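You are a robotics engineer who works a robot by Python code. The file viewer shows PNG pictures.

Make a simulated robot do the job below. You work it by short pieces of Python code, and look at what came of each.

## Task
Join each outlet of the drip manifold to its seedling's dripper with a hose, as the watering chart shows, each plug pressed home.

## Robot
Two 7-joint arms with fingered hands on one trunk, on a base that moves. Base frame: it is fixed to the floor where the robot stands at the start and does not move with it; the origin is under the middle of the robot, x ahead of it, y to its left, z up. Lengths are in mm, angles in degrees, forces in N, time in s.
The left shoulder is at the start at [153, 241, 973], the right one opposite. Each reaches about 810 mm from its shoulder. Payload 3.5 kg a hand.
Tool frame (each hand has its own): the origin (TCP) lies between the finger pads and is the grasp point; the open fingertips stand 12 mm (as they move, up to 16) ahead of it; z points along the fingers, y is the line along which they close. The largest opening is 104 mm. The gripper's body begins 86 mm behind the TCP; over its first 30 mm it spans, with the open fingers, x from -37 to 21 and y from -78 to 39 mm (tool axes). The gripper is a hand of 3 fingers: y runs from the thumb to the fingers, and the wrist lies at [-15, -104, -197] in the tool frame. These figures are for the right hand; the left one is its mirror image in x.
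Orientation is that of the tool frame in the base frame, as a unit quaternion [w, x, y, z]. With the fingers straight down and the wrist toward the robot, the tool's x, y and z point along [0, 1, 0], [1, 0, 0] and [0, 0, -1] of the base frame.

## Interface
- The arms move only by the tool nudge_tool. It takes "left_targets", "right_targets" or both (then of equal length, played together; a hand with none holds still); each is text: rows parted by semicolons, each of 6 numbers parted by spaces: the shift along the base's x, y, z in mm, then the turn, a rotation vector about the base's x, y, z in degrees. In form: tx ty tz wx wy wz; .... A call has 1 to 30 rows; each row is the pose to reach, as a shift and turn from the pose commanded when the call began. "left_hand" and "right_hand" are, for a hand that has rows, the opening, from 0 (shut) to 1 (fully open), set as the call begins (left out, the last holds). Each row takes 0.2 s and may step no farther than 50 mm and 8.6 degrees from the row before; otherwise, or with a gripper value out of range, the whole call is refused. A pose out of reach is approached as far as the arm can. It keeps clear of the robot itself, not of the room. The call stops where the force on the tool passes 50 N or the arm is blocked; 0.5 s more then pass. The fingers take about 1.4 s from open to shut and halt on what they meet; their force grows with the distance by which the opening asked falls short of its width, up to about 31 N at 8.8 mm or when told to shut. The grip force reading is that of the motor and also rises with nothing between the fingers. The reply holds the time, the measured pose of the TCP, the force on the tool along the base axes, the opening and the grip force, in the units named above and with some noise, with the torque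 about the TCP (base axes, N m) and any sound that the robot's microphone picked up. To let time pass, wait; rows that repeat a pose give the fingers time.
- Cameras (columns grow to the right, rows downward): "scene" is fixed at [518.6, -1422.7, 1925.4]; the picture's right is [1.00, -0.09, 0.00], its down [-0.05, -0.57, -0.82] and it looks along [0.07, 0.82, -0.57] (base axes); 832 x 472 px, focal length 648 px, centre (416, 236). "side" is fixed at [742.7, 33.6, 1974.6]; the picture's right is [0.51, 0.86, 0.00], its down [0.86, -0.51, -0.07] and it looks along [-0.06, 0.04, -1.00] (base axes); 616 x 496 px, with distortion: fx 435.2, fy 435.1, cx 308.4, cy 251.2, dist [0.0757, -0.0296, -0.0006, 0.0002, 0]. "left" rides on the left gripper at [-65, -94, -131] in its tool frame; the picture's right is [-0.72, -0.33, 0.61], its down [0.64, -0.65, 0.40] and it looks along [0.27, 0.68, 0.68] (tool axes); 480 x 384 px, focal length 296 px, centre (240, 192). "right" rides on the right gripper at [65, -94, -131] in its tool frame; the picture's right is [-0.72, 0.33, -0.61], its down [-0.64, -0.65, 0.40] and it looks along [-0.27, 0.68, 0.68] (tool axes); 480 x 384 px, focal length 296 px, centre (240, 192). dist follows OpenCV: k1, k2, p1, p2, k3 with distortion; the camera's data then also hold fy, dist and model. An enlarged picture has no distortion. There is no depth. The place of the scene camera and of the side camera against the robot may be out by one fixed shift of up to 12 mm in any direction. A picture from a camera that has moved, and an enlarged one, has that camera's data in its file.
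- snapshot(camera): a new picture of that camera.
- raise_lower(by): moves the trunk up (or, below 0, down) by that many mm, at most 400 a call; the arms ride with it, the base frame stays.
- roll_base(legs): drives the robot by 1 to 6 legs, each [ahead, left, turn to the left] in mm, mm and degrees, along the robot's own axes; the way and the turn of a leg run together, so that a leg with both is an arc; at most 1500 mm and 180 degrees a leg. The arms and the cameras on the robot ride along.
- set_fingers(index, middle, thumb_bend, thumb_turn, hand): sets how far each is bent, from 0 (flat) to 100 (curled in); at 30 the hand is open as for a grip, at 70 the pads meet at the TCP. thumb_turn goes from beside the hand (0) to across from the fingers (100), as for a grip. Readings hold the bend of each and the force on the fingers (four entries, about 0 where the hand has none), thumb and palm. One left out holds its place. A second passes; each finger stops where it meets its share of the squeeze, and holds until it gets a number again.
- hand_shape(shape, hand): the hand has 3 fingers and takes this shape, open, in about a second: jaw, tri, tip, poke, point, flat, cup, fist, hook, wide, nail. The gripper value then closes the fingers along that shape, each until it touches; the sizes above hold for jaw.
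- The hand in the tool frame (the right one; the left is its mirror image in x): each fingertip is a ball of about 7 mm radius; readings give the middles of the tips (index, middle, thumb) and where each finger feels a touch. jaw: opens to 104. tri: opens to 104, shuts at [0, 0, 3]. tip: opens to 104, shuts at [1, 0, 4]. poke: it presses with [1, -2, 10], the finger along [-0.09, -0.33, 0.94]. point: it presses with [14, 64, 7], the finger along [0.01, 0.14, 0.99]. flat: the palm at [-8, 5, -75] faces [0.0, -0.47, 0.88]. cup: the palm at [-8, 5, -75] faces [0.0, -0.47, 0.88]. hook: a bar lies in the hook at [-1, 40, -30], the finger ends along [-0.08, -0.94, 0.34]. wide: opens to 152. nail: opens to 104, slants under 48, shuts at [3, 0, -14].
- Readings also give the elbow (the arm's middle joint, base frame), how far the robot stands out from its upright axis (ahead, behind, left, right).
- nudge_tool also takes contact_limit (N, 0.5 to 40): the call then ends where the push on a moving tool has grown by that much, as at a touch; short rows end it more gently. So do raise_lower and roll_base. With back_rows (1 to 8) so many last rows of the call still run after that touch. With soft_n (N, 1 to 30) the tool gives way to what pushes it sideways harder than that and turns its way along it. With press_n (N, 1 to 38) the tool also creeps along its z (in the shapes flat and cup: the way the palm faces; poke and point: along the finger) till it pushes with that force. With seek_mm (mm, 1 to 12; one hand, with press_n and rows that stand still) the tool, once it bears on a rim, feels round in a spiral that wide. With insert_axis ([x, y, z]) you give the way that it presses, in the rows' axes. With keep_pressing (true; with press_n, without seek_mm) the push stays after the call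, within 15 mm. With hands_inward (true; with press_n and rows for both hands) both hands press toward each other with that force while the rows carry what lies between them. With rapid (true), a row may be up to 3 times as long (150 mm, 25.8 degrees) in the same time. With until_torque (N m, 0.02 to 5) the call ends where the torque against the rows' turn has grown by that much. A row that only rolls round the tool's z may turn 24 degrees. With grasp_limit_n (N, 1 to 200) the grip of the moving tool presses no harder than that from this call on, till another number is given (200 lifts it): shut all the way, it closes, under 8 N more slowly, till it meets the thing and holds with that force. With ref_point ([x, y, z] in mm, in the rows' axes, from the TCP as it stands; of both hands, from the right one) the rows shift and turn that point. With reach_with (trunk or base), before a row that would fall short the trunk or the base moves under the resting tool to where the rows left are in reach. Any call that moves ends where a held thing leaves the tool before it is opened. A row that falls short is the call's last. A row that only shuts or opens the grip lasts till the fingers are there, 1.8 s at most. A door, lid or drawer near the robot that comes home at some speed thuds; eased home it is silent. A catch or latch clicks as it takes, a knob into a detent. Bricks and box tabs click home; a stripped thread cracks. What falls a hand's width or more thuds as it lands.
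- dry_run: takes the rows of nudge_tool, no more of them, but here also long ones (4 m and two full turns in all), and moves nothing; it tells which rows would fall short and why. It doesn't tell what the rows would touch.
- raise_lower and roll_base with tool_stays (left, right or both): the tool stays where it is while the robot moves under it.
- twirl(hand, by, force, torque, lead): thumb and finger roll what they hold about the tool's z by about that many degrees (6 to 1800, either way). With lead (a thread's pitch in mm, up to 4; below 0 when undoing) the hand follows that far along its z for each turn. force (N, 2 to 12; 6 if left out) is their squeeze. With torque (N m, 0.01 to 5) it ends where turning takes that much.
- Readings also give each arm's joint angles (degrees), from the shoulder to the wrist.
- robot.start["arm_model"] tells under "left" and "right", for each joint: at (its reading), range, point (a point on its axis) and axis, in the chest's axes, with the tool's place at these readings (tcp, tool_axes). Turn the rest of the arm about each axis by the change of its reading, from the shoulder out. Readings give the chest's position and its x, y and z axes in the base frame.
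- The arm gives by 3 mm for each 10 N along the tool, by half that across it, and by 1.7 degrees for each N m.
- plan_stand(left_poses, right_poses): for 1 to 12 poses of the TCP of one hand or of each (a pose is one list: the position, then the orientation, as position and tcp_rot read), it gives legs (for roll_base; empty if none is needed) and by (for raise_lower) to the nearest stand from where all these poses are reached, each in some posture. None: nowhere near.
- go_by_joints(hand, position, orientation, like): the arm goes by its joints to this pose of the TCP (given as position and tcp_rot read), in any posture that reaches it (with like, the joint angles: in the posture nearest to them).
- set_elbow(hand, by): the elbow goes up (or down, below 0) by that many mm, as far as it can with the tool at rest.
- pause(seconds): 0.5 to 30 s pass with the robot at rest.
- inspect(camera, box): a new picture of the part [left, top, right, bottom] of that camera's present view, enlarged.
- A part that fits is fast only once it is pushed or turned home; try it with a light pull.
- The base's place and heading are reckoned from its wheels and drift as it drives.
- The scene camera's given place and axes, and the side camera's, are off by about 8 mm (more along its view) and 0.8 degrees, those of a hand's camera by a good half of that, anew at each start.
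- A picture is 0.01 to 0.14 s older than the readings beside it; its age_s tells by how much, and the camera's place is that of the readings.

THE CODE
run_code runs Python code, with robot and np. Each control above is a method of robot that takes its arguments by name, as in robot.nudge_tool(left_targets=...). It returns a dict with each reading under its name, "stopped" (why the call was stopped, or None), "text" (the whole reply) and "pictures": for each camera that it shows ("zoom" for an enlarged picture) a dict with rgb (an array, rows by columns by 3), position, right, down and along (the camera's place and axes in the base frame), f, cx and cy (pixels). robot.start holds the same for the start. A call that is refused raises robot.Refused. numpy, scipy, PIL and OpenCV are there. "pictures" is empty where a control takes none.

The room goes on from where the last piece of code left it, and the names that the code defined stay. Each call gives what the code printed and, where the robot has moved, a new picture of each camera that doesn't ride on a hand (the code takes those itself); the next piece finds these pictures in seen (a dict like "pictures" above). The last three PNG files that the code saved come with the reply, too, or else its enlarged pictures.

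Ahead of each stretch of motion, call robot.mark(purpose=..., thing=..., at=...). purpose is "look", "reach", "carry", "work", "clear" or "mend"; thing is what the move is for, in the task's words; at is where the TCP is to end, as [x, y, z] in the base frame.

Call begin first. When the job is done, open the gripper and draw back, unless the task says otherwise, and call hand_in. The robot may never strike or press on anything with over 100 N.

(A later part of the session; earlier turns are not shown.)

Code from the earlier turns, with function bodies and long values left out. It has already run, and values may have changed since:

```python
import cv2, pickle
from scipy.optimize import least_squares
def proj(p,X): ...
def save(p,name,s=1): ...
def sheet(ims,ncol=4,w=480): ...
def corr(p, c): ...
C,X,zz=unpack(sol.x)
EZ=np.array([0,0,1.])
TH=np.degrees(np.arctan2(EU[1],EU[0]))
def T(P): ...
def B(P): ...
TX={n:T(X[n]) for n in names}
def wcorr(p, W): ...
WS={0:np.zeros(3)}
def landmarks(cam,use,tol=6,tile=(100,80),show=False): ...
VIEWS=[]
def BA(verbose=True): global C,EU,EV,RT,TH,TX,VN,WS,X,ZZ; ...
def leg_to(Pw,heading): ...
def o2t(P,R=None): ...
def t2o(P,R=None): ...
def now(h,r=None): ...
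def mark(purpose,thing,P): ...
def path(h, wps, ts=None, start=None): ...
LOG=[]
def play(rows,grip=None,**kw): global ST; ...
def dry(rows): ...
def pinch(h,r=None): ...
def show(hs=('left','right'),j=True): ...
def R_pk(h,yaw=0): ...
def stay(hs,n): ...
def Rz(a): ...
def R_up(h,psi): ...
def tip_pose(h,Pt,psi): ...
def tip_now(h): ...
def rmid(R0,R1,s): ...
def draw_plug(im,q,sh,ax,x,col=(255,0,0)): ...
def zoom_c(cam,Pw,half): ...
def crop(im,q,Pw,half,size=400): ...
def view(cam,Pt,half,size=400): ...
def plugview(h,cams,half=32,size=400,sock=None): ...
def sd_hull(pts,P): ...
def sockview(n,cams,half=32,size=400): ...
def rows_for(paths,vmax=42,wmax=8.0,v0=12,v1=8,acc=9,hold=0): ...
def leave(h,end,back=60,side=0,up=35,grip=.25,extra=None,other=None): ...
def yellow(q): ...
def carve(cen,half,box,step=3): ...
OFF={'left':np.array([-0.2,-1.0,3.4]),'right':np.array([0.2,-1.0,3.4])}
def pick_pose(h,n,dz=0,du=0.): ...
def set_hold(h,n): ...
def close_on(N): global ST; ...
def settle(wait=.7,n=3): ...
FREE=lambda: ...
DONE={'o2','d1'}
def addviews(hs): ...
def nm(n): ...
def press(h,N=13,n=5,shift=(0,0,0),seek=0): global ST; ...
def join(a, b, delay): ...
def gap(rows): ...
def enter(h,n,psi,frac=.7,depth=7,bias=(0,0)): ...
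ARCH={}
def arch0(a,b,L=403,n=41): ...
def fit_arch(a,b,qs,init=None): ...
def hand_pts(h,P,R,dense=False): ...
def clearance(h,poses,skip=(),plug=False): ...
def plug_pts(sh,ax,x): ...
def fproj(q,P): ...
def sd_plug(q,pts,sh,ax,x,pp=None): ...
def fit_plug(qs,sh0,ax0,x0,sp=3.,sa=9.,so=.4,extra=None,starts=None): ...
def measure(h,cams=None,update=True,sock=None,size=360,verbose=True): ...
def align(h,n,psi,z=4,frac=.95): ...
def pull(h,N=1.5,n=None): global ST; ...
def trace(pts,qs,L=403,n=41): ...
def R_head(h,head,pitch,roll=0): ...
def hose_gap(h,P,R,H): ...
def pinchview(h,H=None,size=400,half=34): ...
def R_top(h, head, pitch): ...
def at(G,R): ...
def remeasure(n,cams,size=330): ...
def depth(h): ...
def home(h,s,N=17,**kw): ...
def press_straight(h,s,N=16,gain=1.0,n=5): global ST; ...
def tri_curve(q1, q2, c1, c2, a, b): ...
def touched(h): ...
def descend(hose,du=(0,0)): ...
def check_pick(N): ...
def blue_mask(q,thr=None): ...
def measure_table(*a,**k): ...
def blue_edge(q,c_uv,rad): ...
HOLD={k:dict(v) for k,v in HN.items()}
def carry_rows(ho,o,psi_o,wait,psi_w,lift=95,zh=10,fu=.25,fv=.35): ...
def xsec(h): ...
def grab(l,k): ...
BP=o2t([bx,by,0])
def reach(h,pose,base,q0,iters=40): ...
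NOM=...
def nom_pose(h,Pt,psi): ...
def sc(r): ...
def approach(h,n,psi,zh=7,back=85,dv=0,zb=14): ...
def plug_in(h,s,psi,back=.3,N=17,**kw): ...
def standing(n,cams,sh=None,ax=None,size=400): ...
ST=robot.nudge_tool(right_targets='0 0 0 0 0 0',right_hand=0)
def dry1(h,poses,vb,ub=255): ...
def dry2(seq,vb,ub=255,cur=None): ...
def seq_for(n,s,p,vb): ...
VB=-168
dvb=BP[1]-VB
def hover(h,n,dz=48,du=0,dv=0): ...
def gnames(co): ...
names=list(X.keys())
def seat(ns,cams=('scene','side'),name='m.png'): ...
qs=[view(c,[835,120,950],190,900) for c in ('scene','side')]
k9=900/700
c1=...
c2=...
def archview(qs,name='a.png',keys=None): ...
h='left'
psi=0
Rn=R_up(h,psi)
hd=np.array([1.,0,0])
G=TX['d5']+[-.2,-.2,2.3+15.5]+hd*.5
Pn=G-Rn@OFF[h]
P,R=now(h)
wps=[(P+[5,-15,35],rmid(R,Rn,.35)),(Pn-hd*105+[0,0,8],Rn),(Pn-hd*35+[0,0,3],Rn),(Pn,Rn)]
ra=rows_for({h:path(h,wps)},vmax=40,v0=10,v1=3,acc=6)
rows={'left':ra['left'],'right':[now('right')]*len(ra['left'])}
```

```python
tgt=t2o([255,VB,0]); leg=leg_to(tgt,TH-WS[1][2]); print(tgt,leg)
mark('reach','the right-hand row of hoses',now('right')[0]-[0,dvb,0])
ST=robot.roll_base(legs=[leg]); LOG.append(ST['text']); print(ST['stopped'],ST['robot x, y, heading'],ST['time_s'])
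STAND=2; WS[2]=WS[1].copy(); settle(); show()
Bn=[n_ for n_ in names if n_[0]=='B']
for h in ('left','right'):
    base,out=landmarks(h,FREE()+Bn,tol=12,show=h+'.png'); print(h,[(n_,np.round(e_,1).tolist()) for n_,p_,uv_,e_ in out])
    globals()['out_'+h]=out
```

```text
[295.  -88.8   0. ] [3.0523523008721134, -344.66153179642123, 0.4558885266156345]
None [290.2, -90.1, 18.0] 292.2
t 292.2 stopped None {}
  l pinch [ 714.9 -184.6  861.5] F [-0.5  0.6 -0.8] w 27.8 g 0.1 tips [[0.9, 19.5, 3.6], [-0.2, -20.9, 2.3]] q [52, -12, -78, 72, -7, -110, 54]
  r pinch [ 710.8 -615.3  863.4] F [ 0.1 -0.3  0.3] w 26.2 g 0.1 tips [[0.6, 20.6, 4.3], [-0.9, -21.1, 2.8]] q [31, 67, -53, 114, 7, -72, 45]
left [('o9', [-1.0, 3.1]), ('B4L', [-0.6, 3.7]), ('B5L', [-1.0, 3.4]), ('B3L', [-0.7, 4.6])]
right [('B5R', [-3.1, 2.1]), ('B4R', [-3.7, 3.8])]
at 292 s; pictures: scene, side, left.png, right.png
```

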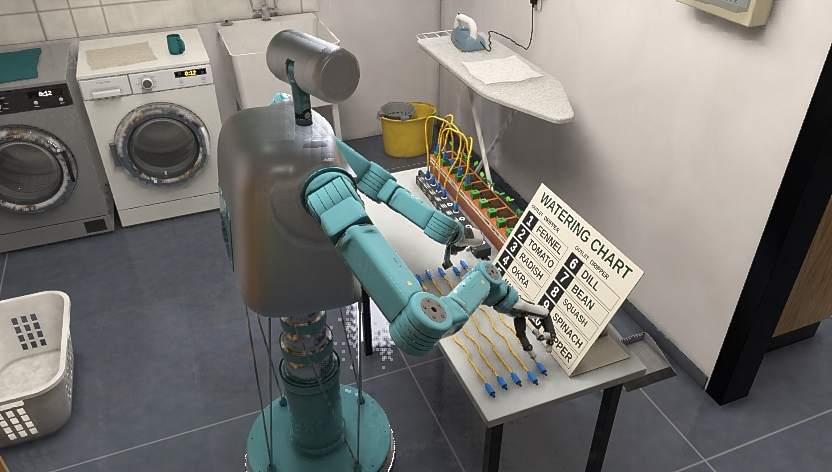

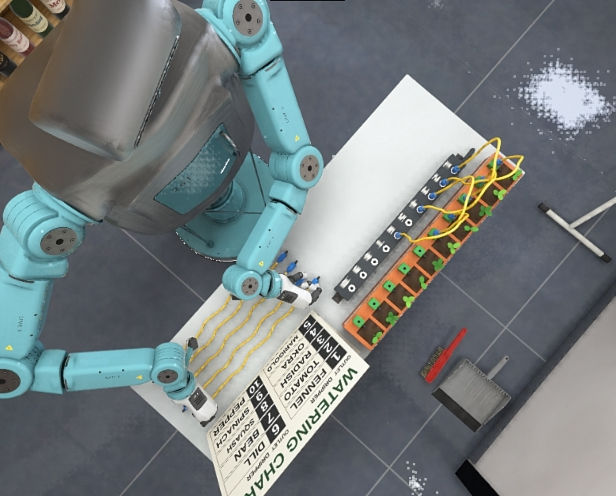

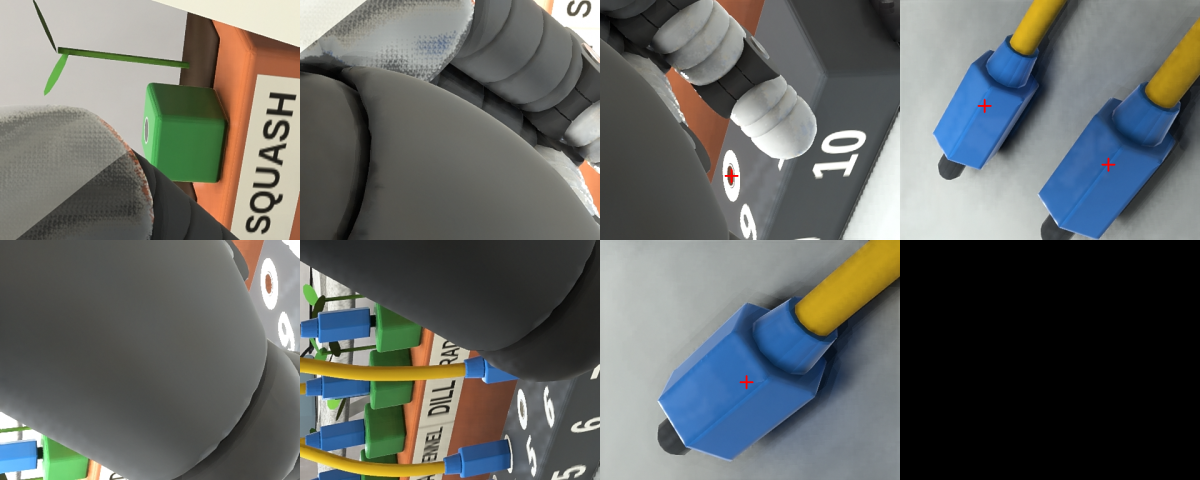

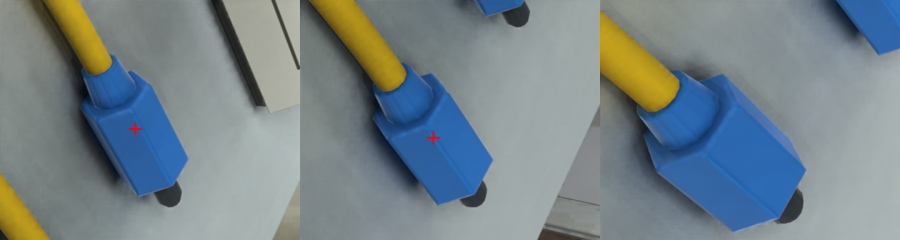

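```python
import copy
BK=copy.deepcopy((C,X,WS,TX,len(VIEWS)))
for h in ('left','right'): VIEWS.append(dict(cam=h,st=2,obs=[(n_,p_,uv_) for n_,p_,uv_,e_ in globals()['out_'+h]]))
BA(); print({k_:np.round(TX[k_]-BK[3][k_],1).tolist() for k_ in ('o5','d5','d10','B5L','B5R')})
show()
ims=[]
for n_ in ('d5','d4','d3','d2','d1','o6','o4','o3','o2','o1'):
    q=view('left',TX[n_]+[0,0,6],26,360)
    if q is not None:
        im=np.ascontiguousarray(np.rot90(q['rgb'],-1)); cv2.putText(im,n_,(5,25),0,.9,(255,0,0),2); ims.append(im)
save(sheet(ims,5,360),'m.png')
```

```text
cost 60.5 n 219 z [830.27 892.67 809.44] [0.35 0.31 0.45] TH 17.58 o1 [808.98 283.4  830.27] o10 [ 809.06 -131.    830.26] d1 [870.17 337.4  892.66]
  side [-10.38  -3.59  -1.84   0.04  -0.3   -0.29] +- [1.6  1.81 1.   0.09 0.08 0.07]
  scene [-12.19   2.14  -4.89  -0.5    0.7    0.36] +- [2.45 1.78 2.27 0.05 0.07 0.08]
  right [-3.36 -1.47  4.75  0.18 -0.39  0.02] +- [0.35 0.31 0.43 0.06 0.06 0.05]
  left [-3.36  3.46 -2.33  0.09  0.04 -0.03] +- [0.36 0.35 0.4  0.07 0.06 0.05]
 W {0: array([0., 0., 0.]), 1: array([-0.71,  4.98, -0.08]), 2: array([0.86, 2.95, 0.23])} view noise max [0.75 0.54 0.38 0.11 0.09 0.07]
{'o5': [-0.1, -0.1, 0.1], 'd5': [-0.1, -0.1, 0.1], 'd10': [-0.1, -0.1, 0.1], 'B5L': [-0.0, -0.1, 0.1], 'B5R': [-0.2, -0.1, 0.2]}
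t 292.2 stopped None {}
  l pinch [ 717.1 -187.4  861.5] F [-0.5  0.6 -0.8] w 27.8 g 0.1 tips [[0.9, 19.5, 3.6], [-0.2, -20.9, 2.3]] q [52, -12, -78, 72, -7, -110, 54]
  r pinch [ 715.4 -618.   863.4] F [ 0.1 -0.3  0.3] w 26.2 g 0.1 tips [[0.6, 20.6, 4.3], [-0.9, -21.1, 2.8]] q [31, 67, -53, 114, 7, -72, 45]
at 292 s; pictures: m.png
```

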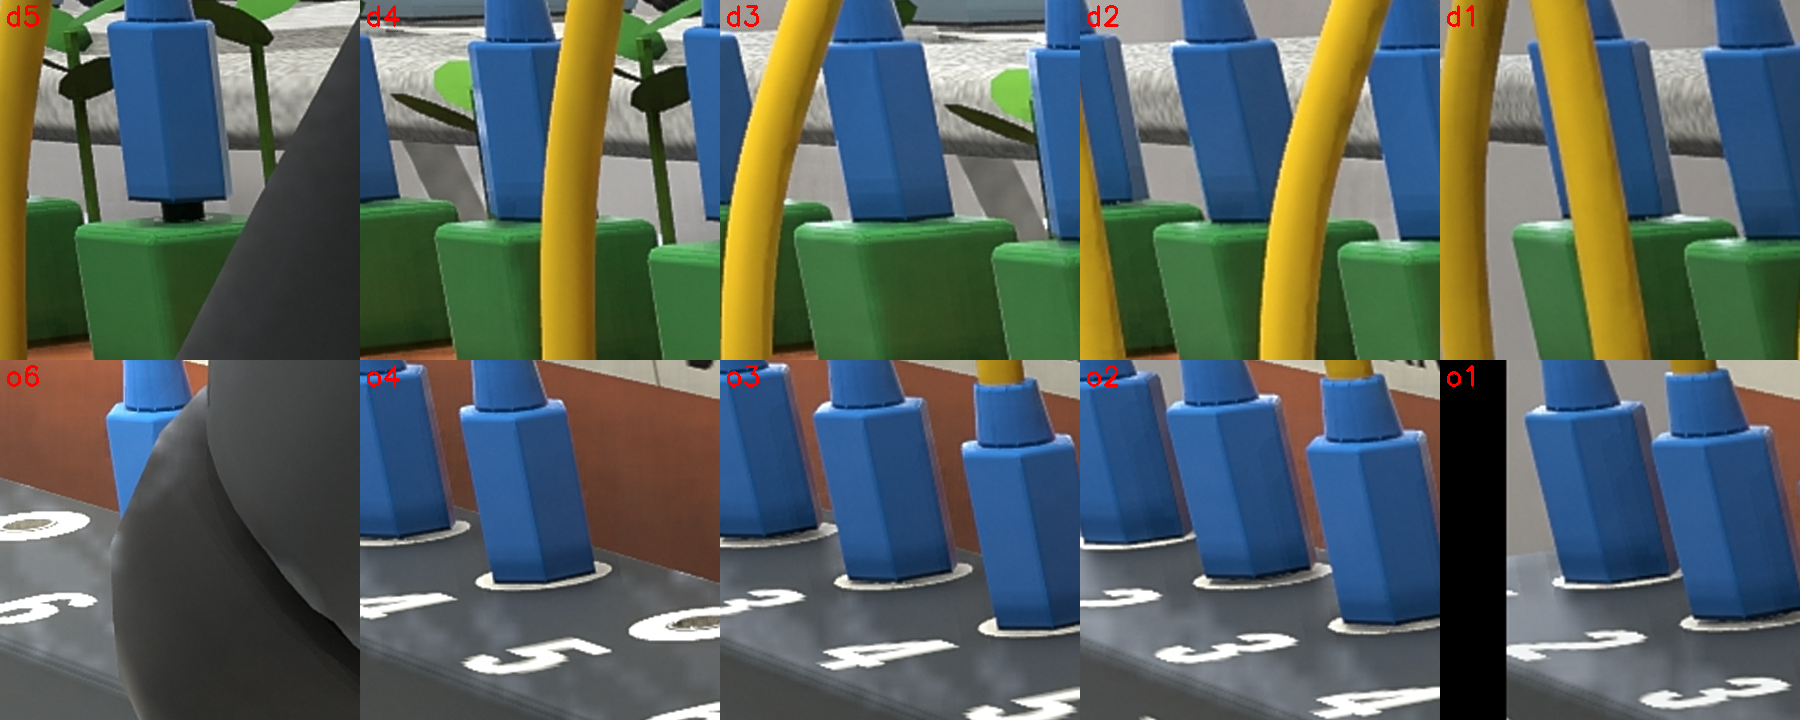

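```python
bx,by,bth=ST['robot x, y, heading']; BP2=o2t([bx,by,0]); print(BP2)
h='left'; psi=0; HOLD[h]=dict(NOM[h]); Rn=R_up(h,psi); hd=np.array([1.,0,0])
G=TX['d5']+[-.2,-.2,2.5+15.5]+hd*.5; Pn=G-Rn@OFF[h]
P,R=now(h)
wps=[(P+[2,90,40],rmid(R,Rn,.35)),(Pn-hd*122+[0,-30,10],rmid(R,Rn,.93)),(Pn-hd*90+[0,0,6],Rn)]
ra=rows_for({h:path(h,wps)},vmax=42,v0=10,v1=6,acc=8)
rall={h:ra[h]+[(Pn-hd*45,Rn),(Pn,Rn)]}
print(len(ra[h]),clearance(h,rall[h])); tx=dry(rall); print(tx[:200])
if 'every row' in tx:
    mark('mend','the RADISH plug that the pull freed',Pn)
    play(ra); settle(); show((h,)); addviews([h]); BA(); show((h,))
```

```text
[ 252.1 -173.     0. ]
19 {'hose o4': (3, 'middle', 20), 'hose o6': (7, 'thumb', 20), 'hose o3': (7, 'index', 20)}
every row is in reach
left fingertips at the last pose, as now bent (base frame): [[791.0, 378.0, 910.0], [754.0, 340.0, 934.0], [804.0, 339.0, 911.0]]
t 296.3 stopped None {}
  l pinch [778.7 105.1 916.8] F [ 0.3 -1.   0.8] w 27.8 g 0.0 tips [[0.9, 19.5, 3.6], [-0.2, -20.9, 2.3]] q [13, 14, -27, 113, -42, -88, 131]
left 1 landmarks, mean offset [2.3 3.5]
cost 68.9 n 220 z [830.25 892.61 809.44] [0.35 0.31 0.45] TH 17.54 o1 [808.99 283.48 830.24] o10 [ 809.08 -130.7   830.24] d1 [870.17 337.46 892.6 ]
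  side [-10.67  -2.97  -1.02   0.02  -0.31  -0.32] +- [1.6  1.81 0.98 0.09 0.08 0.07]
  scene [-12.71   2.05  -3.76  -0.49   0.68   0.33] +- [2.45 1.77 2.26 0.05 0.07 0.08]
  right [-3.51 -1.52  4.94  0.18 -0.41  0.  ] +- [0.34 0.31 0.42 0.06 0.06 0.05]
  left [-3.31  3.22 -2.    0.06  0.04 -0.05] +- [0.35 0.35 0.39 0.07 0.06 0.05]
 W {0: array([0., 0., 0.]), 1: array([-0.72,  4.5 , -0.09]), 2: array([-0.49,  4.06,  0.3 ])} view noise max [0.84 0.5  0.44 0.16 0.1  0.06]
t 296.3 stopped None {}
  l pinch [777.6 107.1 916.8] F [ 0.3 -1.   0.8] w 27.8 g 0.0 tips [[0.9, 19.5, 3.6], [-0.2, -20.9, 2.3]] q [13, 14, -27, 113, -42, -88, 131]
at 296 s; pictures: scene, side, 1319_zoom.png, 1320_zoom.png, 1321_zoom.png
```

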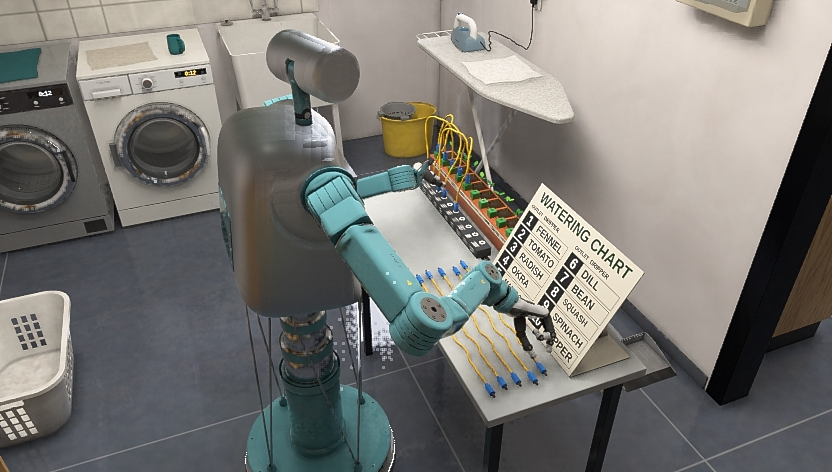

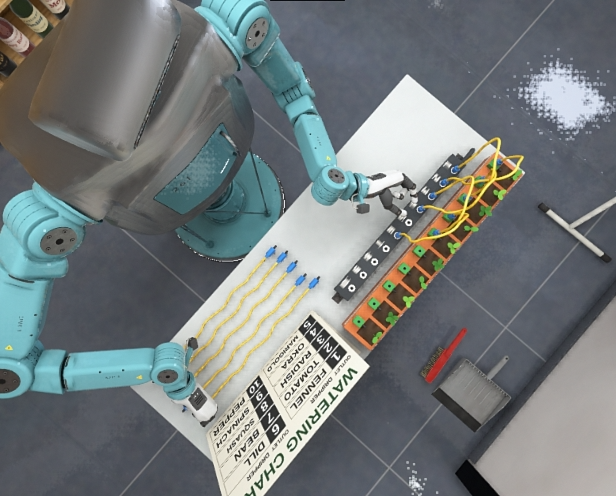

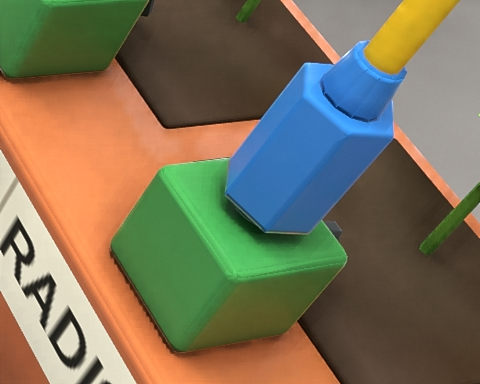

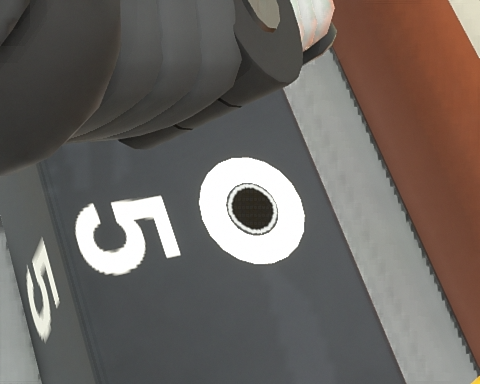

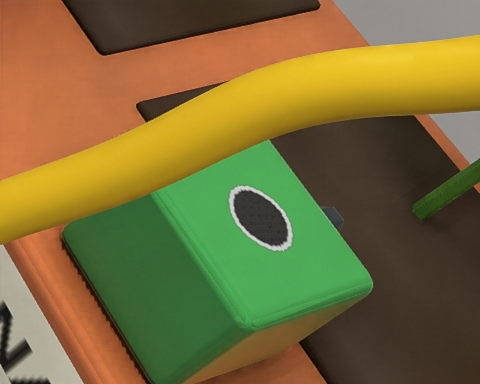

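```python
print([(v_['cam'],v_['st'],[o_[0] for o_ in v_['obs']]) for v_ in VIEWS[BK[4]:]])
base,out=landmarks('left',[n_ for n_ in FREE() if n_!='d5'],tol=10,show='l.png'); print([(n_,np.round(e_,1).tolist()) for n_,p_,uv_,e_ in out])
save(robot.snapshot(camera='left')['pictures']['left'],'h.png',2)
```

```text
[('left', 2, ['o9', 'B4L', 'B5L', 'B3L']), ('right', 2, ['B5R', 'B4R']), ('left', 2, ['o5'])]
[('o5', [0.5, 1.2]), ('d6', [0.9, 1.1])]
at 296 s; pictures: l.png, h.png
```

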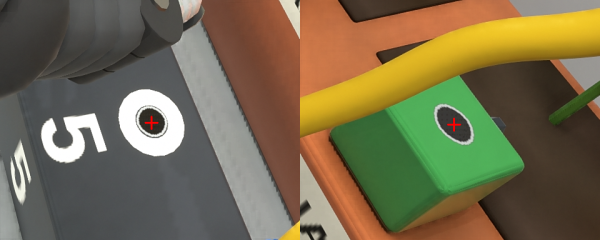

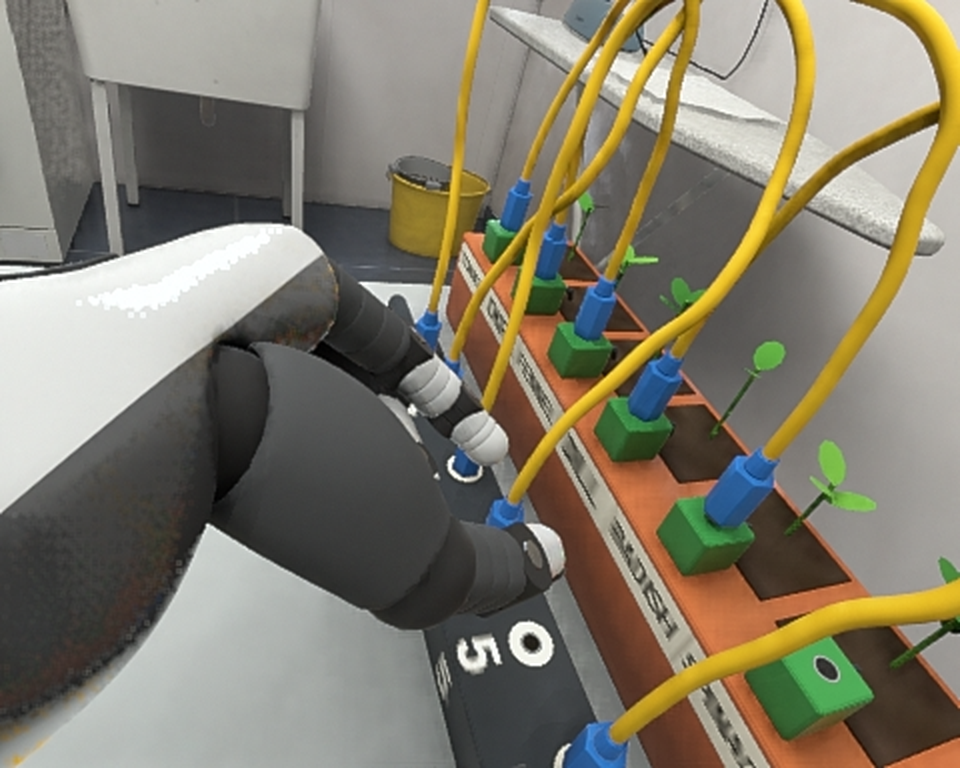

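```python
NV=VIEWS[BK[4]:]; del VIEWS[BK[4]:]; NV[2]=dict(cam='left',st=2,obs=[(n_,p_,uv_) for n_,p_,uv_,e_ in out])
C,X,_w,TX=copy.deepcopy(BK[:4]); WS={0:_w[0],1:_w[1]}; BA(False); WS[2]=np.array([-.5,4.,.3])
REG={2:NV}
def regres(st,w,views):
    r=[]
    for V in views:
        for n_,p_,uv_ in V['obs']:
            q=wcorr(corr(p_,C[V['cam']]),w); d=np.linalg.norm(X[n_]-q['position']); r.append((V['cam'][0],n_,(uv_-proj(q,X[n_]))*d/q['f']))
    return r
def register(st,prior=None,sp=(6,6,.5)):
    w0=WS[st].copy() if prior is None else prior
    def f(w): return np.r_[np.concatenate([e/(.4 if n_[0] in 'od' else 1.5) for c,n_,e in regres(st,w,REG[st])]),(w-w0)/sp]
    s=least_squares(f,WS[st],loss='soft_l1',f_scale=2); WS[st]=s.x
    print('W',s.x.round(2),'+-',np.sqrt(np.diag(np.linalg.inv(s.jac.T@s.jac))).round(2),[(c,n_,np.round(e,1).tolist()) for c,n_,e in regres(st,s.x,REG[st])])
def addreg(hs,tol=8,use=None):
    for h in hs:
        base,out=landmarks(h,use or FREE(),tol=tol); print(h,[(n_,np.round(e_,1).tolist()) for n_,p_,uv_,e_ in out])
        if out: REG.setdefault(STAND,[]).append(dict(cam=h,st=STAND,obs=[(n_,p_,uv_) for n_,p_,uv_,e_ in out]))
register(2,prior=WS[1].copy()); show(j=False)
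print(TX['d5'],TH)
```

```text
W [-0.7  5.3  0.4] +- [0.3 0.3 0.1] [('l', 'o9', [-1.5, 2.5]), ('l', 'B4L', [-2.0, 1.4]), ('l', 'B5L', [-2.1, 1.6]), ('l', 'B3L', [-2.2, 1.5]), ('r', 'B5R', [-0.0, -2.4]), ('r', 'B4R', [0.0, -2.0]), ('l', 'o5', [0.2, 0.7]), ('l', 'd6', [0.2, 0.4])]
t 296.3 stopped None {}
  l pinch [777.8 108.  916.8] F [ 0.3 -1.   0.8] w 27.8 g 0.0 tips [[0.9, 19.5, 3.6], [-0.2, -20.9, 2.3]]
  r pinch [ 716.8 -615.4  863.6] F [-0.8 -0.7  0.4] w 26.2 g 0.0 tips [[0.6, 20.6, 4.3], [-0.9, -21.1, 2.8]]
[870.2 105.3 892.5] 17.57110260986146
at 296 s; pictures: none, as the robot has not moved
```

```python
def f(w):
    r=[]
    for V in REG[2]:
        for n_,p_,uv_ in V['obs']:
            q=wcorr(corr(p_,C[V['cam']]),w[:3]); q['position']=q['position']+[0,0,w[3]]; d=np.linalg.norm(X[n_]-q['position']); r.append((uv_-proj(q,X[n_]))*d/q['f']/(.4 if n_[0] in 'od' else 1.5))
    return np.concatenate(r)
s_=least_squares(f,np.r_[WS[2],0]); print(s_.x.round(2),s_.fun.round(1))
S5,ims=standing('d5',['scene','side'],sh=TX['d5']+[0,0,2.7])
S5b,ims=standing('d5',['left','scene','side'],sh=TX['d5']+[0,0,2.7])
for n_ in ('d5','d4','o4','o6'):
    q=view('left',TX[n_]+[0,0,12],28,400)
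    if q is None: continue
    im=q['rgb'].copy(); draw_plug(im,q,B(S5[0]) if n_=='d5' else X[n_]+[0,0,.3],B(S5[1]) if n_=='d5' else -EZ,B(S5[2])); ims.append(im)
save(sheet(ims,4,400),'m.png')
```

```text
[ 0.6  6.2  0.4 -1.7] [-0.8  3.9 -1.1  0.3 -1.   0.6 -1.4 -0.1 -0.8 -2.5 -0.8 -2.4  2.5  2.2 -0.3  1.3]
  cost 42 rivals [(11, 2.0), (11, 2.0)]
d5 views 2 shoulder [-0.1  0.2  2.8] tip [-0.1  0.6 -8.2] axis deg [-0.1  2.5] hex dir 49.45633164005045 sd [0.3 0.5 0.6 0.5 0.4 1.2]
  cost 50 rivals [(21, 2.9), (21, 2.9)]
d5 views 3 shoulder [-0.  -0.1  2.8] tip [-0.   0.2 -8.2] axis deg [0.1 1.8] hex dir 50.33458623488698 sd [0.3 0.4 0.4 0.3 0.3 1. ]
at 296 s; pictures: m.png
```

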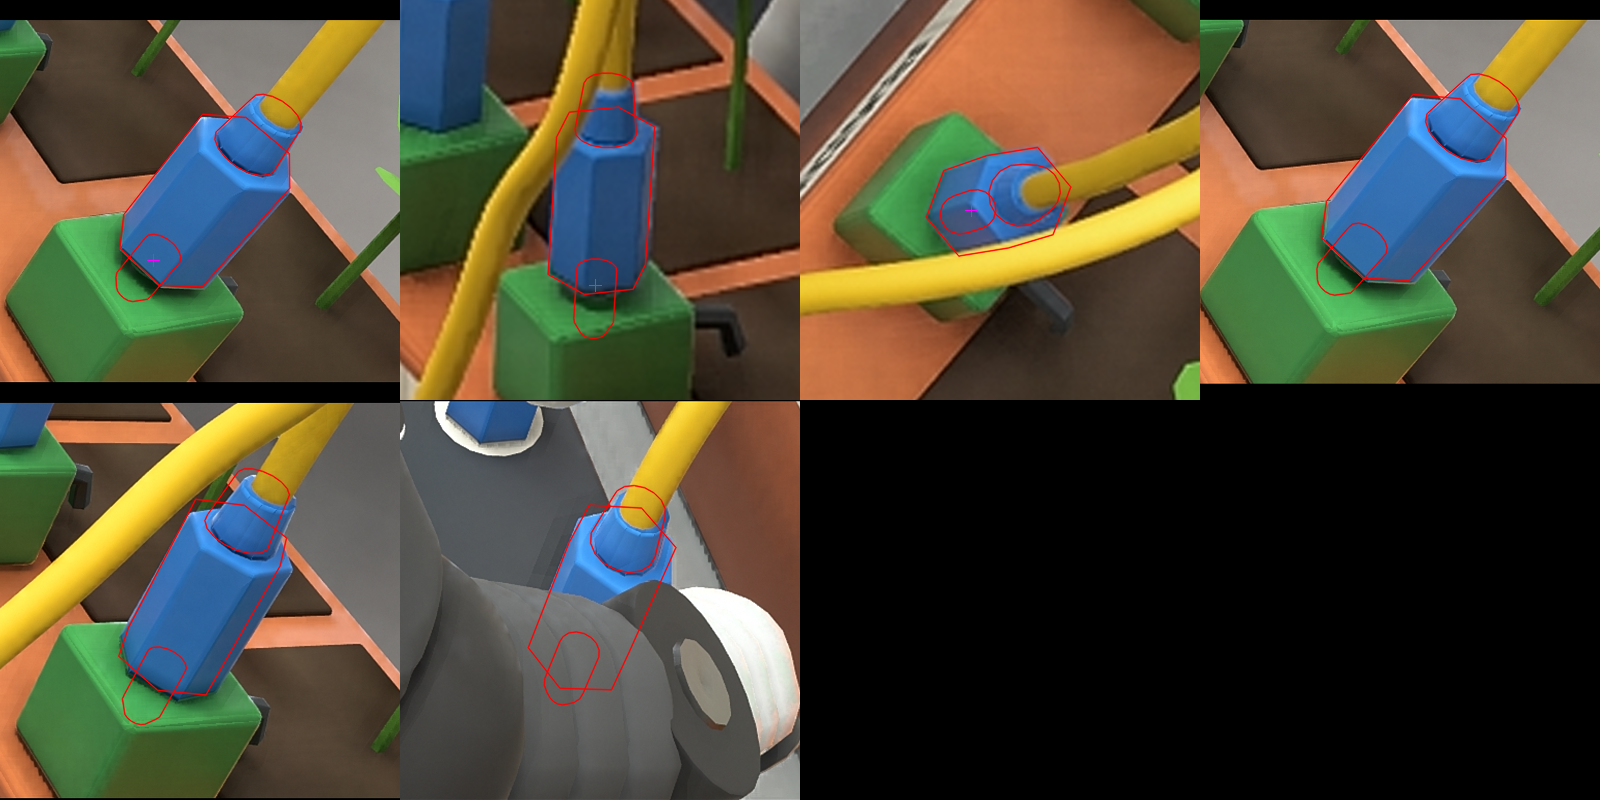

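```python
REG[2][0]['obs']=[o_ for o_ in REG[2][0]['obs'] if o_[0]!='o9']; register(2,prior=WS[1].copy())
h='left'; s,a,x=S5b; G=s-15.5*a+hd*.5; Pn=G-Rn@OFF[h]
ra=rows_for({h:path(h,[(Pn-hd*35+[0,0,2],Rn),(Pn,Rn)])},vmax=20,v0=8,v1=3,acc=5)
print(len(ra[h]),clearance(h,ra[h]))
mark('mend','the RADISH plug that the pull freed',Pn)
play(ra,grip={h:.23}); settle(.5); show((h,)); print(ST.get(h+'_touch'),pinch(h)-G)
ims=pinchview(h)[0]; save(sheet(ims,3,400),'m.png')
```

```text
W [-0.8  5.6  0.3] +- [0.3 0.3 0.1] [('l', 'B4L', [-2.0, 2.0]), ('l', 'B5L', [-2.1, 2.1]), ('l', 'B3L', [-2.2, 2.1]), ('r', 'B5R', [-0.6, -2.1]), ('r', 'B4R', [-0.6, -1.4]), ('l', 'o5', [0.1, 0.5]), ('l', 'd6', [-0.0, 0.2])]
7 {'hose o4': (2, 'middle', 4), 'hose o6': (7, 'thumb', 6), 'hose o3': (7, 'index', 6)}
t 298.1 stopped None {}
  l pinch [869.7 104.6 911. ] F [0.1 0.5 0.9] w 22.5 g 0.0 tips [[0.0, 18.5, 3.7], [0.1, -19.9, 2.9]] q [30, 12, -29, 90, -37, -83, 136]
None [-1.  -0.   0.1]
at 298 s; pictures: scene, side, m.png
```

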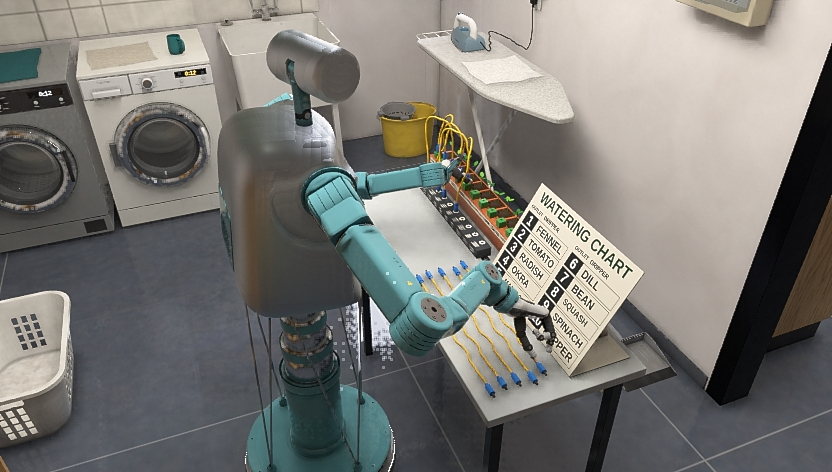

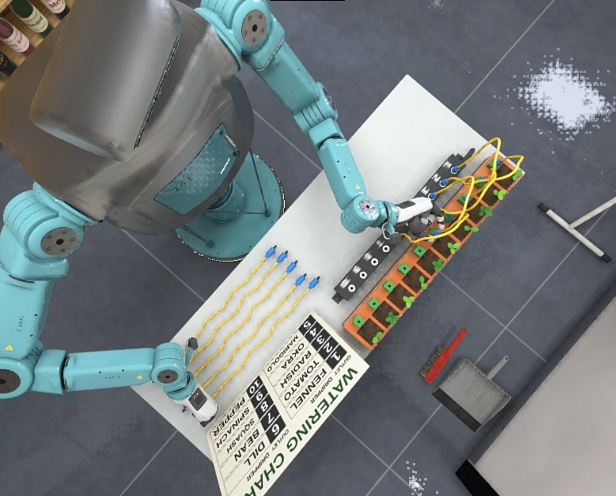

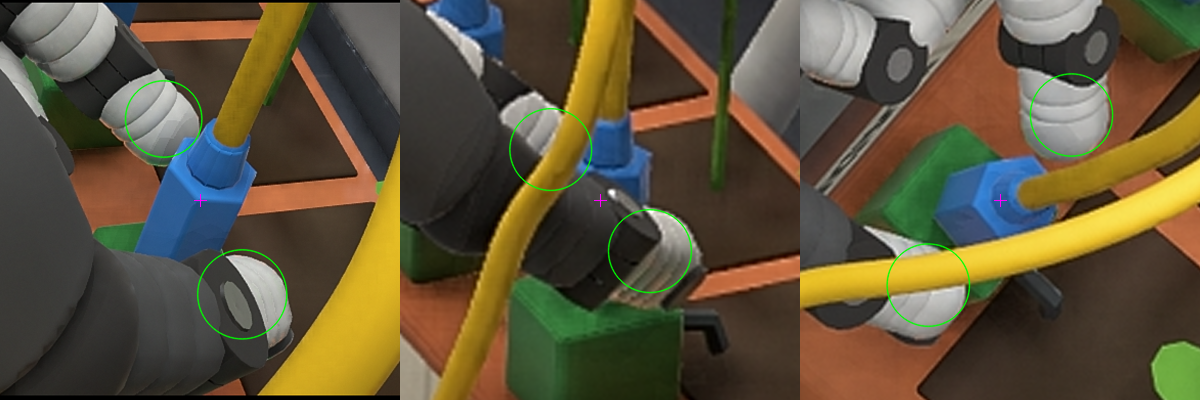

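```python
P,R=now(h)
play({h:[(P+hd*1.4,R)]},grip={h:0}); 
if ST[h+'_gripper_force']<10:
    ST=robot.nudge_tool(left_targets='0 0 0 0 0 0',left_hand=0); LOG.append(ST['text'])
settle(.3); show((h,),False)
P,R=now(h); HOLD[h]=dict(sh=R.T@(s-P),ax=R.T@a,x=R.T@x); depth(h); xsec(h)
mark('mend','lift the RADISH plug clear',P+[0,0,12])
play({h:[(P+[0,0,z_],R) for z_ in (2.5,6,10,12)]},contact_limit=12); settle(.4); show((h,),False); print(ST.get('heard'))
ims=measure(h,sock='d5',size=400); depth(h); xsec(h); save(sheet(ims,3,400),'m.png')
```

```text
t 299.4 stopped None {}
  l pinch [871.7 106.7 911.6] F [ 0.1  2.  -0.3] w 7.2 g 31.3 tips [[-0.6, 11.5, 3.8], [0.1, -12.2, 2.0]]
left grip: from shoulder 15.9 plug ahead of tips -1.5 w 7.2
index [  2.3  13.9 -15.6] touch [  2.4  10.3 -15. ] thumb [  0.8  -9.8 -16.7] touch [  1.7  -5.7 -15.3] hex x dir deg from ahead 49.839494665488935
t 301.0 stopped None {}
  l pinch [871.3 105.7 923.2] F [ 0.7 -0.2 -0.1] w 6.1 g 30.7 tips [[-0.6, 11.5, 3.8], [0.8, -12.8, 2.7]]
pop
  cost 55 rivals [(4, 1.0)]
left views 3 shift [ 0.7 -0.3 -0.6] sd [0.3 0.5 0.5 0.7 0.4 1.3] offs [ 1.   0.3 -0.5 -0.1 -0.2 -0.6] tip [ 0.2 -0.2  3.4] axis deg [0.  3.2]
left grip: from shoulder 16.3 plug ahead of tips -0.6 w 6.1
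index [  1.3  14.3 -15.8] touch [  1.3  11.3 -15.2] thumb [  0.5 -10.  -16.6] touch [  0.3  -4.7 -16.8] hex x dir deg from ahead 49.60997096477646
at 301 s; pictures: scene, side, m.png
```

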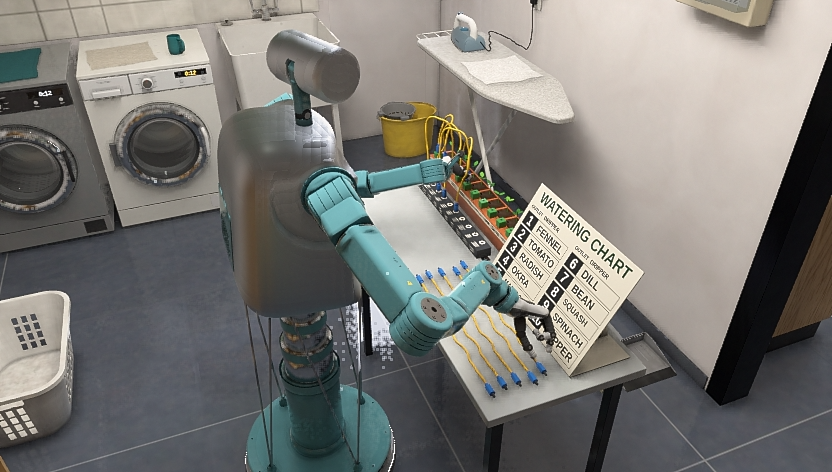

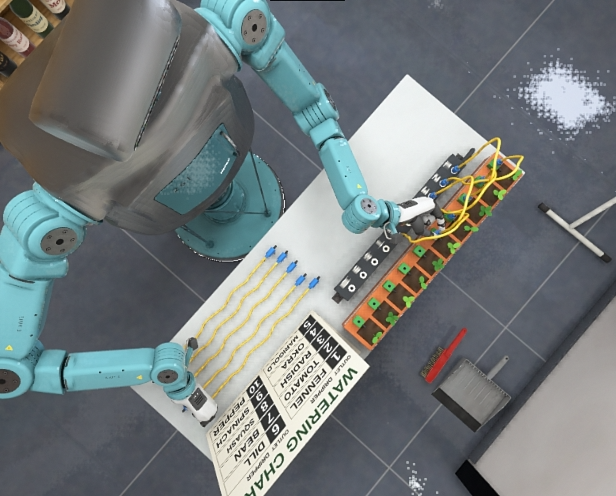

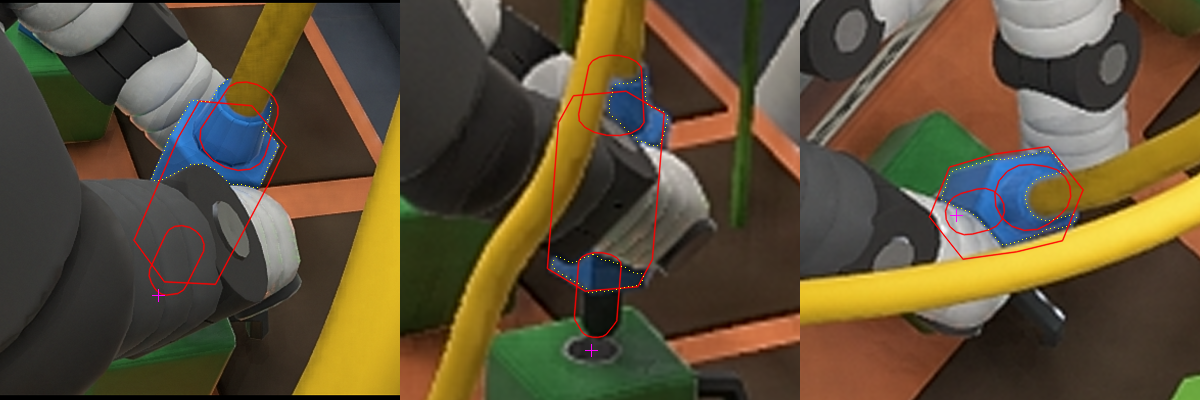

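```python
def pull(h,N=1.5,n=None):
    global ST
    P0=now(h)[0]; n=n or 4
    ST=robot.nudge_tool(**{h+'_targets':'; '.join(['0 0 0 0 0 0']*n)},press_n=N,insert_axis=[0,0,1]); LOG.append(ST['text'])
    F=T(ST[h+'_wrist_force']); d=now(h)[0]-P0; print('pull: moved',d,'F',F,ST.get('heard'),ST['stopped']); return F[2]<-2.5 and d[2]<3.8 and not ST.get('heard')
def seated(h,s,name='m.png'):
    was=s in DONE; DONE.discard(s); settle(.3)
    try: ims=measure(h,sock=s,size=400)
    finally:
        if was: DONE.add(s)
    ims+=[view(c,TX[s]+[0,0,4],18,400)['rgb'] for c in ('scene',)]
    save(sheet(ims,4,400),name)
ok=plug_in(h,'d5',0,back=0,frac=.6); print(ok); show((h,),False); seated(h,'d5')
```

```text
t 302.2 stopped None {}
  l pinch [872.2 105.9 914.9] F [-0.9 -0.1  4.3] w 6.2 g 30.9 tips [[-0.6, 11.5, 3.8], [-0.4, -12.0, 2.3]]
tip [ 0.9 -1.2 -5.5] None
press: None 303.7 heard snap
tip [  0.4  -0.8 -14. ] F [-3.7  1.7 14.1]
pull: moved [ 1.7 -0.2  3.5] F [-1.   0.3 -7.7] None None
True
t 304.9 stopped None {}
  l pinch [872.9 106.3 909.3] F [-1.   0.3 -7.7] w 5.9 g 31.4 tips [[-0.6, 11.5, 3.8], [0.8, -11.5, 2.6]]
  cost 47 rivals []
left views 3 shift [-1.4 -1.   0.3] sd [0.3 0.5 0.5 0.7 0.3 1. ] offs [ 0.6  0.4 -0.4 -0.   0.1 -0.4] tip [ -0.2   0.4 -10.4] axis deg [-1.1  0.9]
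at 305 s; pictures: scene, side, m.png
```

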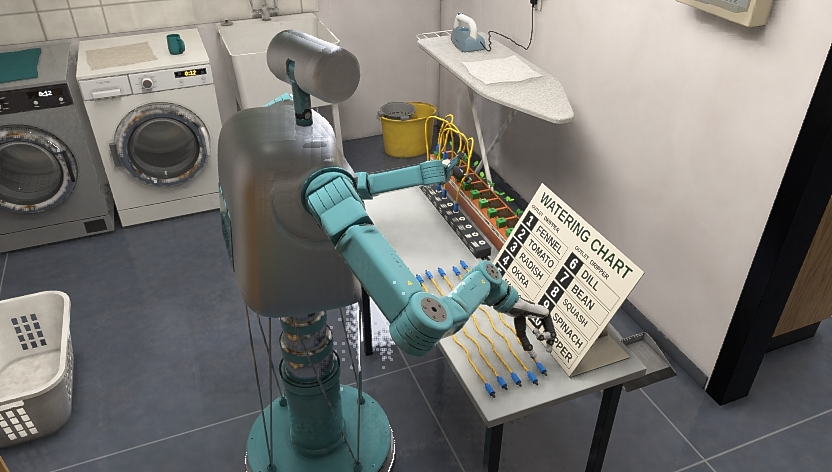

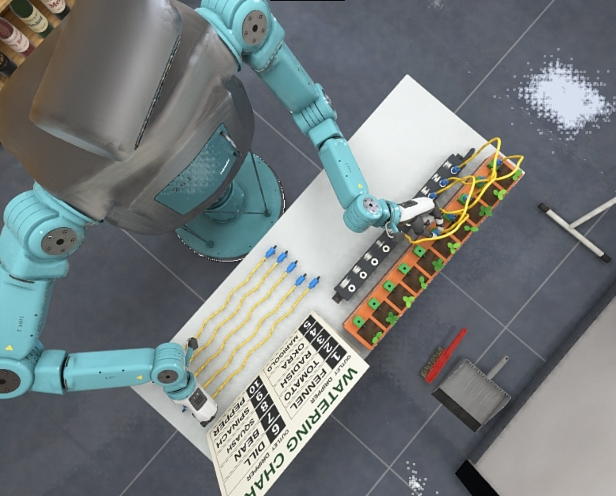

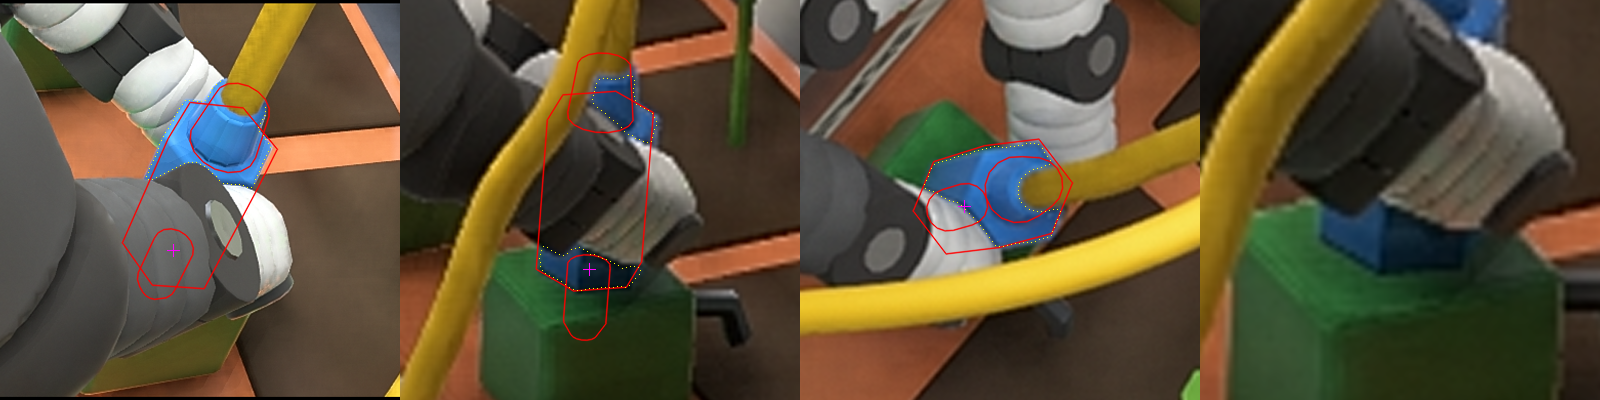

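```python
EL=hover('left','B5L',34); ER=hover('right','B5R',34)
P,R=now('left'); zb=-R[:,2].copy(); zb[2]=0; zb/=np.linalg.norm(zb)
wps=[(P+zb*20+[0,0,3],R),(P+zb*95+[0,0,14],R),(P+zb*130+[0,-70,12],rmid(R,EL[1],.12)),(EL[0]+[0,50,18],rmid(R,EL[1],.85)),EL]
ra=rows_for({'left':path('left',wps)},v0=8); ra['left']=[(P,R)]*2+ra['left']
rb=rows_for({'right':path('right',[ER])},vmax=8,v0=4,v1=4)
rows=join(ra,rb,len(ra['left'])-len(rb['right'])); print(len(rows['left']),gap(rows),clearance('left',rows['left'],skip=('d5',)))
tx=dry(rows); print(tx[:200])
if 'every row' in tx and min(gap(rows))>20:
    mark('reach','both plugs of the next hose',EL[0])
    play(rows,grip={'left':.23,'right':.23}); settle(); show()
    ims=measure_table('B5L',['left','scene','side'])+measure_table('B5R',['right','scene','side']); save(sheet(ims,3,360),'m.png')
    q=view('left',TX['d5']+[0,0,6],26,360)
    if q is not None: save(np.rot90(q['rgb'],-1),'n.png')
```

```text
23 [419, 419, 417, 413, 410, 407, 376, 347, 328, 312, 298, 284, 267, 252, 238, 222, 205, 188, 170, 152, 137, 123, 115] {'hose o6': (10, 'thumb', 0), 'hose o4': (-2, 'middle', 2), 'hose o3': (6, 'thumb', 1)}
every row is in reach
left fingertips at the last pose, as now bent (base frame): [[760.0, 33.0, 845.0], [752.0, 2.0, 900.0], [737.0, 27.0, 847.0]]
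right fingertips at the last pose, as now bent (base
t 311.7 stopped None {}
  l pinch [ 725.7 -189.1  845.4] F [0.5 0.  0.6] w 25.2 g 0.0 tips [[0.6, 19.4, 4.1], [0.4, -20.1, 3.2]] q [53, -13, -80, 67, -5, -106, 56]
  r pinch [ 724.  -615.4  842. ] F [ 0.3  0.4 -0.2] w 20.9 g 0.1 tips [[-1.0, 19.3, 4.4], [0.0, -20.1, 2.4]] q [30, 64, -54, 110, 5, -71, 45]
  cost 81 rivals [(37, 1.5), (37, 1.5)]
B5L views 3 shift [ 0. -0.  0.] axis [ 2.1 -0.8] roll 4 sd [0.2 0.4 0.3 0.5 0.4 1.1] offs [ 0.7 -1.1 -0.7 -1.1 -0.4 -0.1]
  cost 58 rivals [(2, 1.0), (2, 1.0)]
B5R views 2 shift [ 1.   0.9 -1. ] axis [-0.2 -0.2] roll 52 sd [0.3 0.4 0.3 0.6 0.6 1.7] offs [-0.   0.7  0.3 -0.9]
at 312 s; pictures: scene, side, m.png, n.png
```

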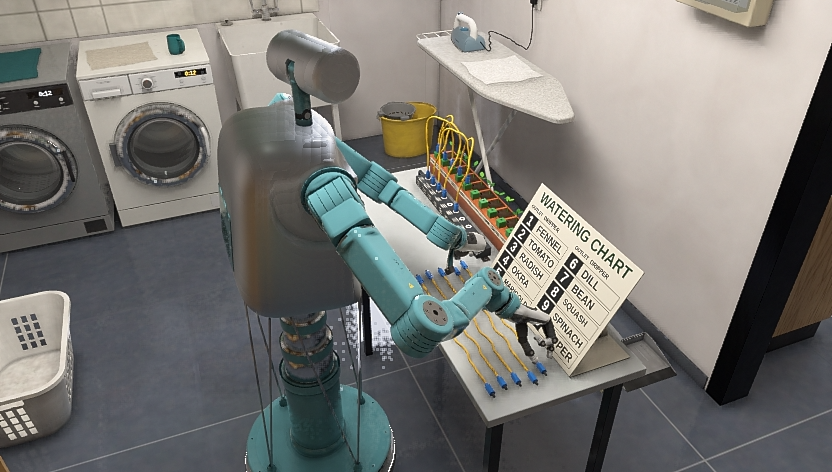

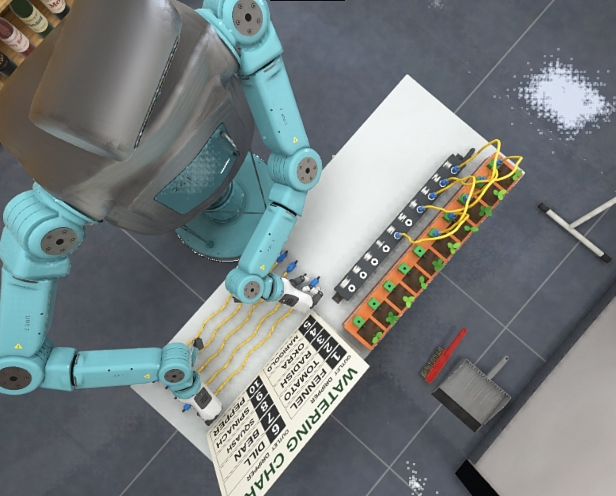

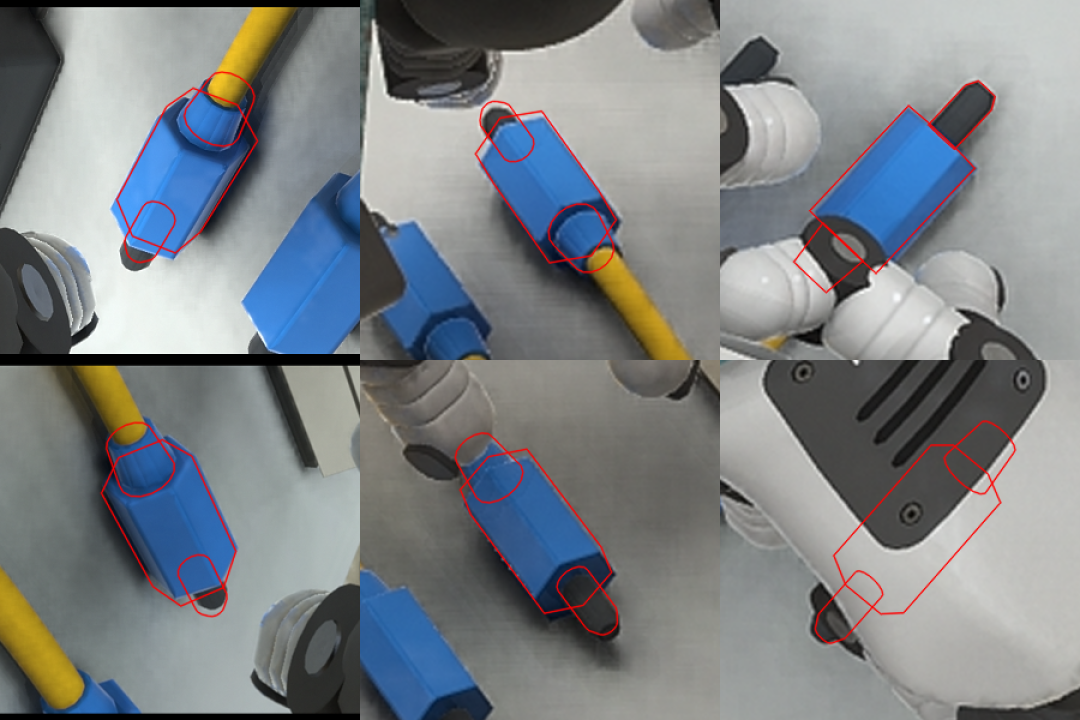

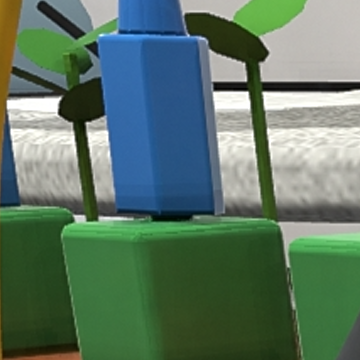

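```python
def lowview(cam,ns,name='n.png',half=13,size=360,ncol=5):
    ims=[]
    for n_ in ns:
        q=view(cam,TX[n_]+[0,0,3],half,size)
        if q is None: continue
        im=q['rgb'].copy()
        up=proj(q,X[n_]+[0,0,5])-proj(q,X[n_]); c=proj(q,X[n_]+[0,0,3]); ang=np.degrees(np.arctan2(up[0],-up[1]))
        im=cv2.warpAffine(im,cv2.getRotationMatrix2D((size/2,size/2),ang,1),(size,size),flags=cv2.INTER_CUBIC)
        d=X[n_]-q['position']; cv2.putText(im,f'{n_} el{np.degrees(np.arcsin(-d[2]/np.linalg.norm(d))):.0f} {np.linalg.norm(up)/5:.1f}px/mm',(5,22),0,.6,(255,0,0),2); ims.append(im)
    save(sheet(ims,ncol,size),name)
lowview('left',['d5','d4','d3','d2','d1','o6','o4','o3','o2','o1'])
```

```text
at 312 s; pictures: n.png
```

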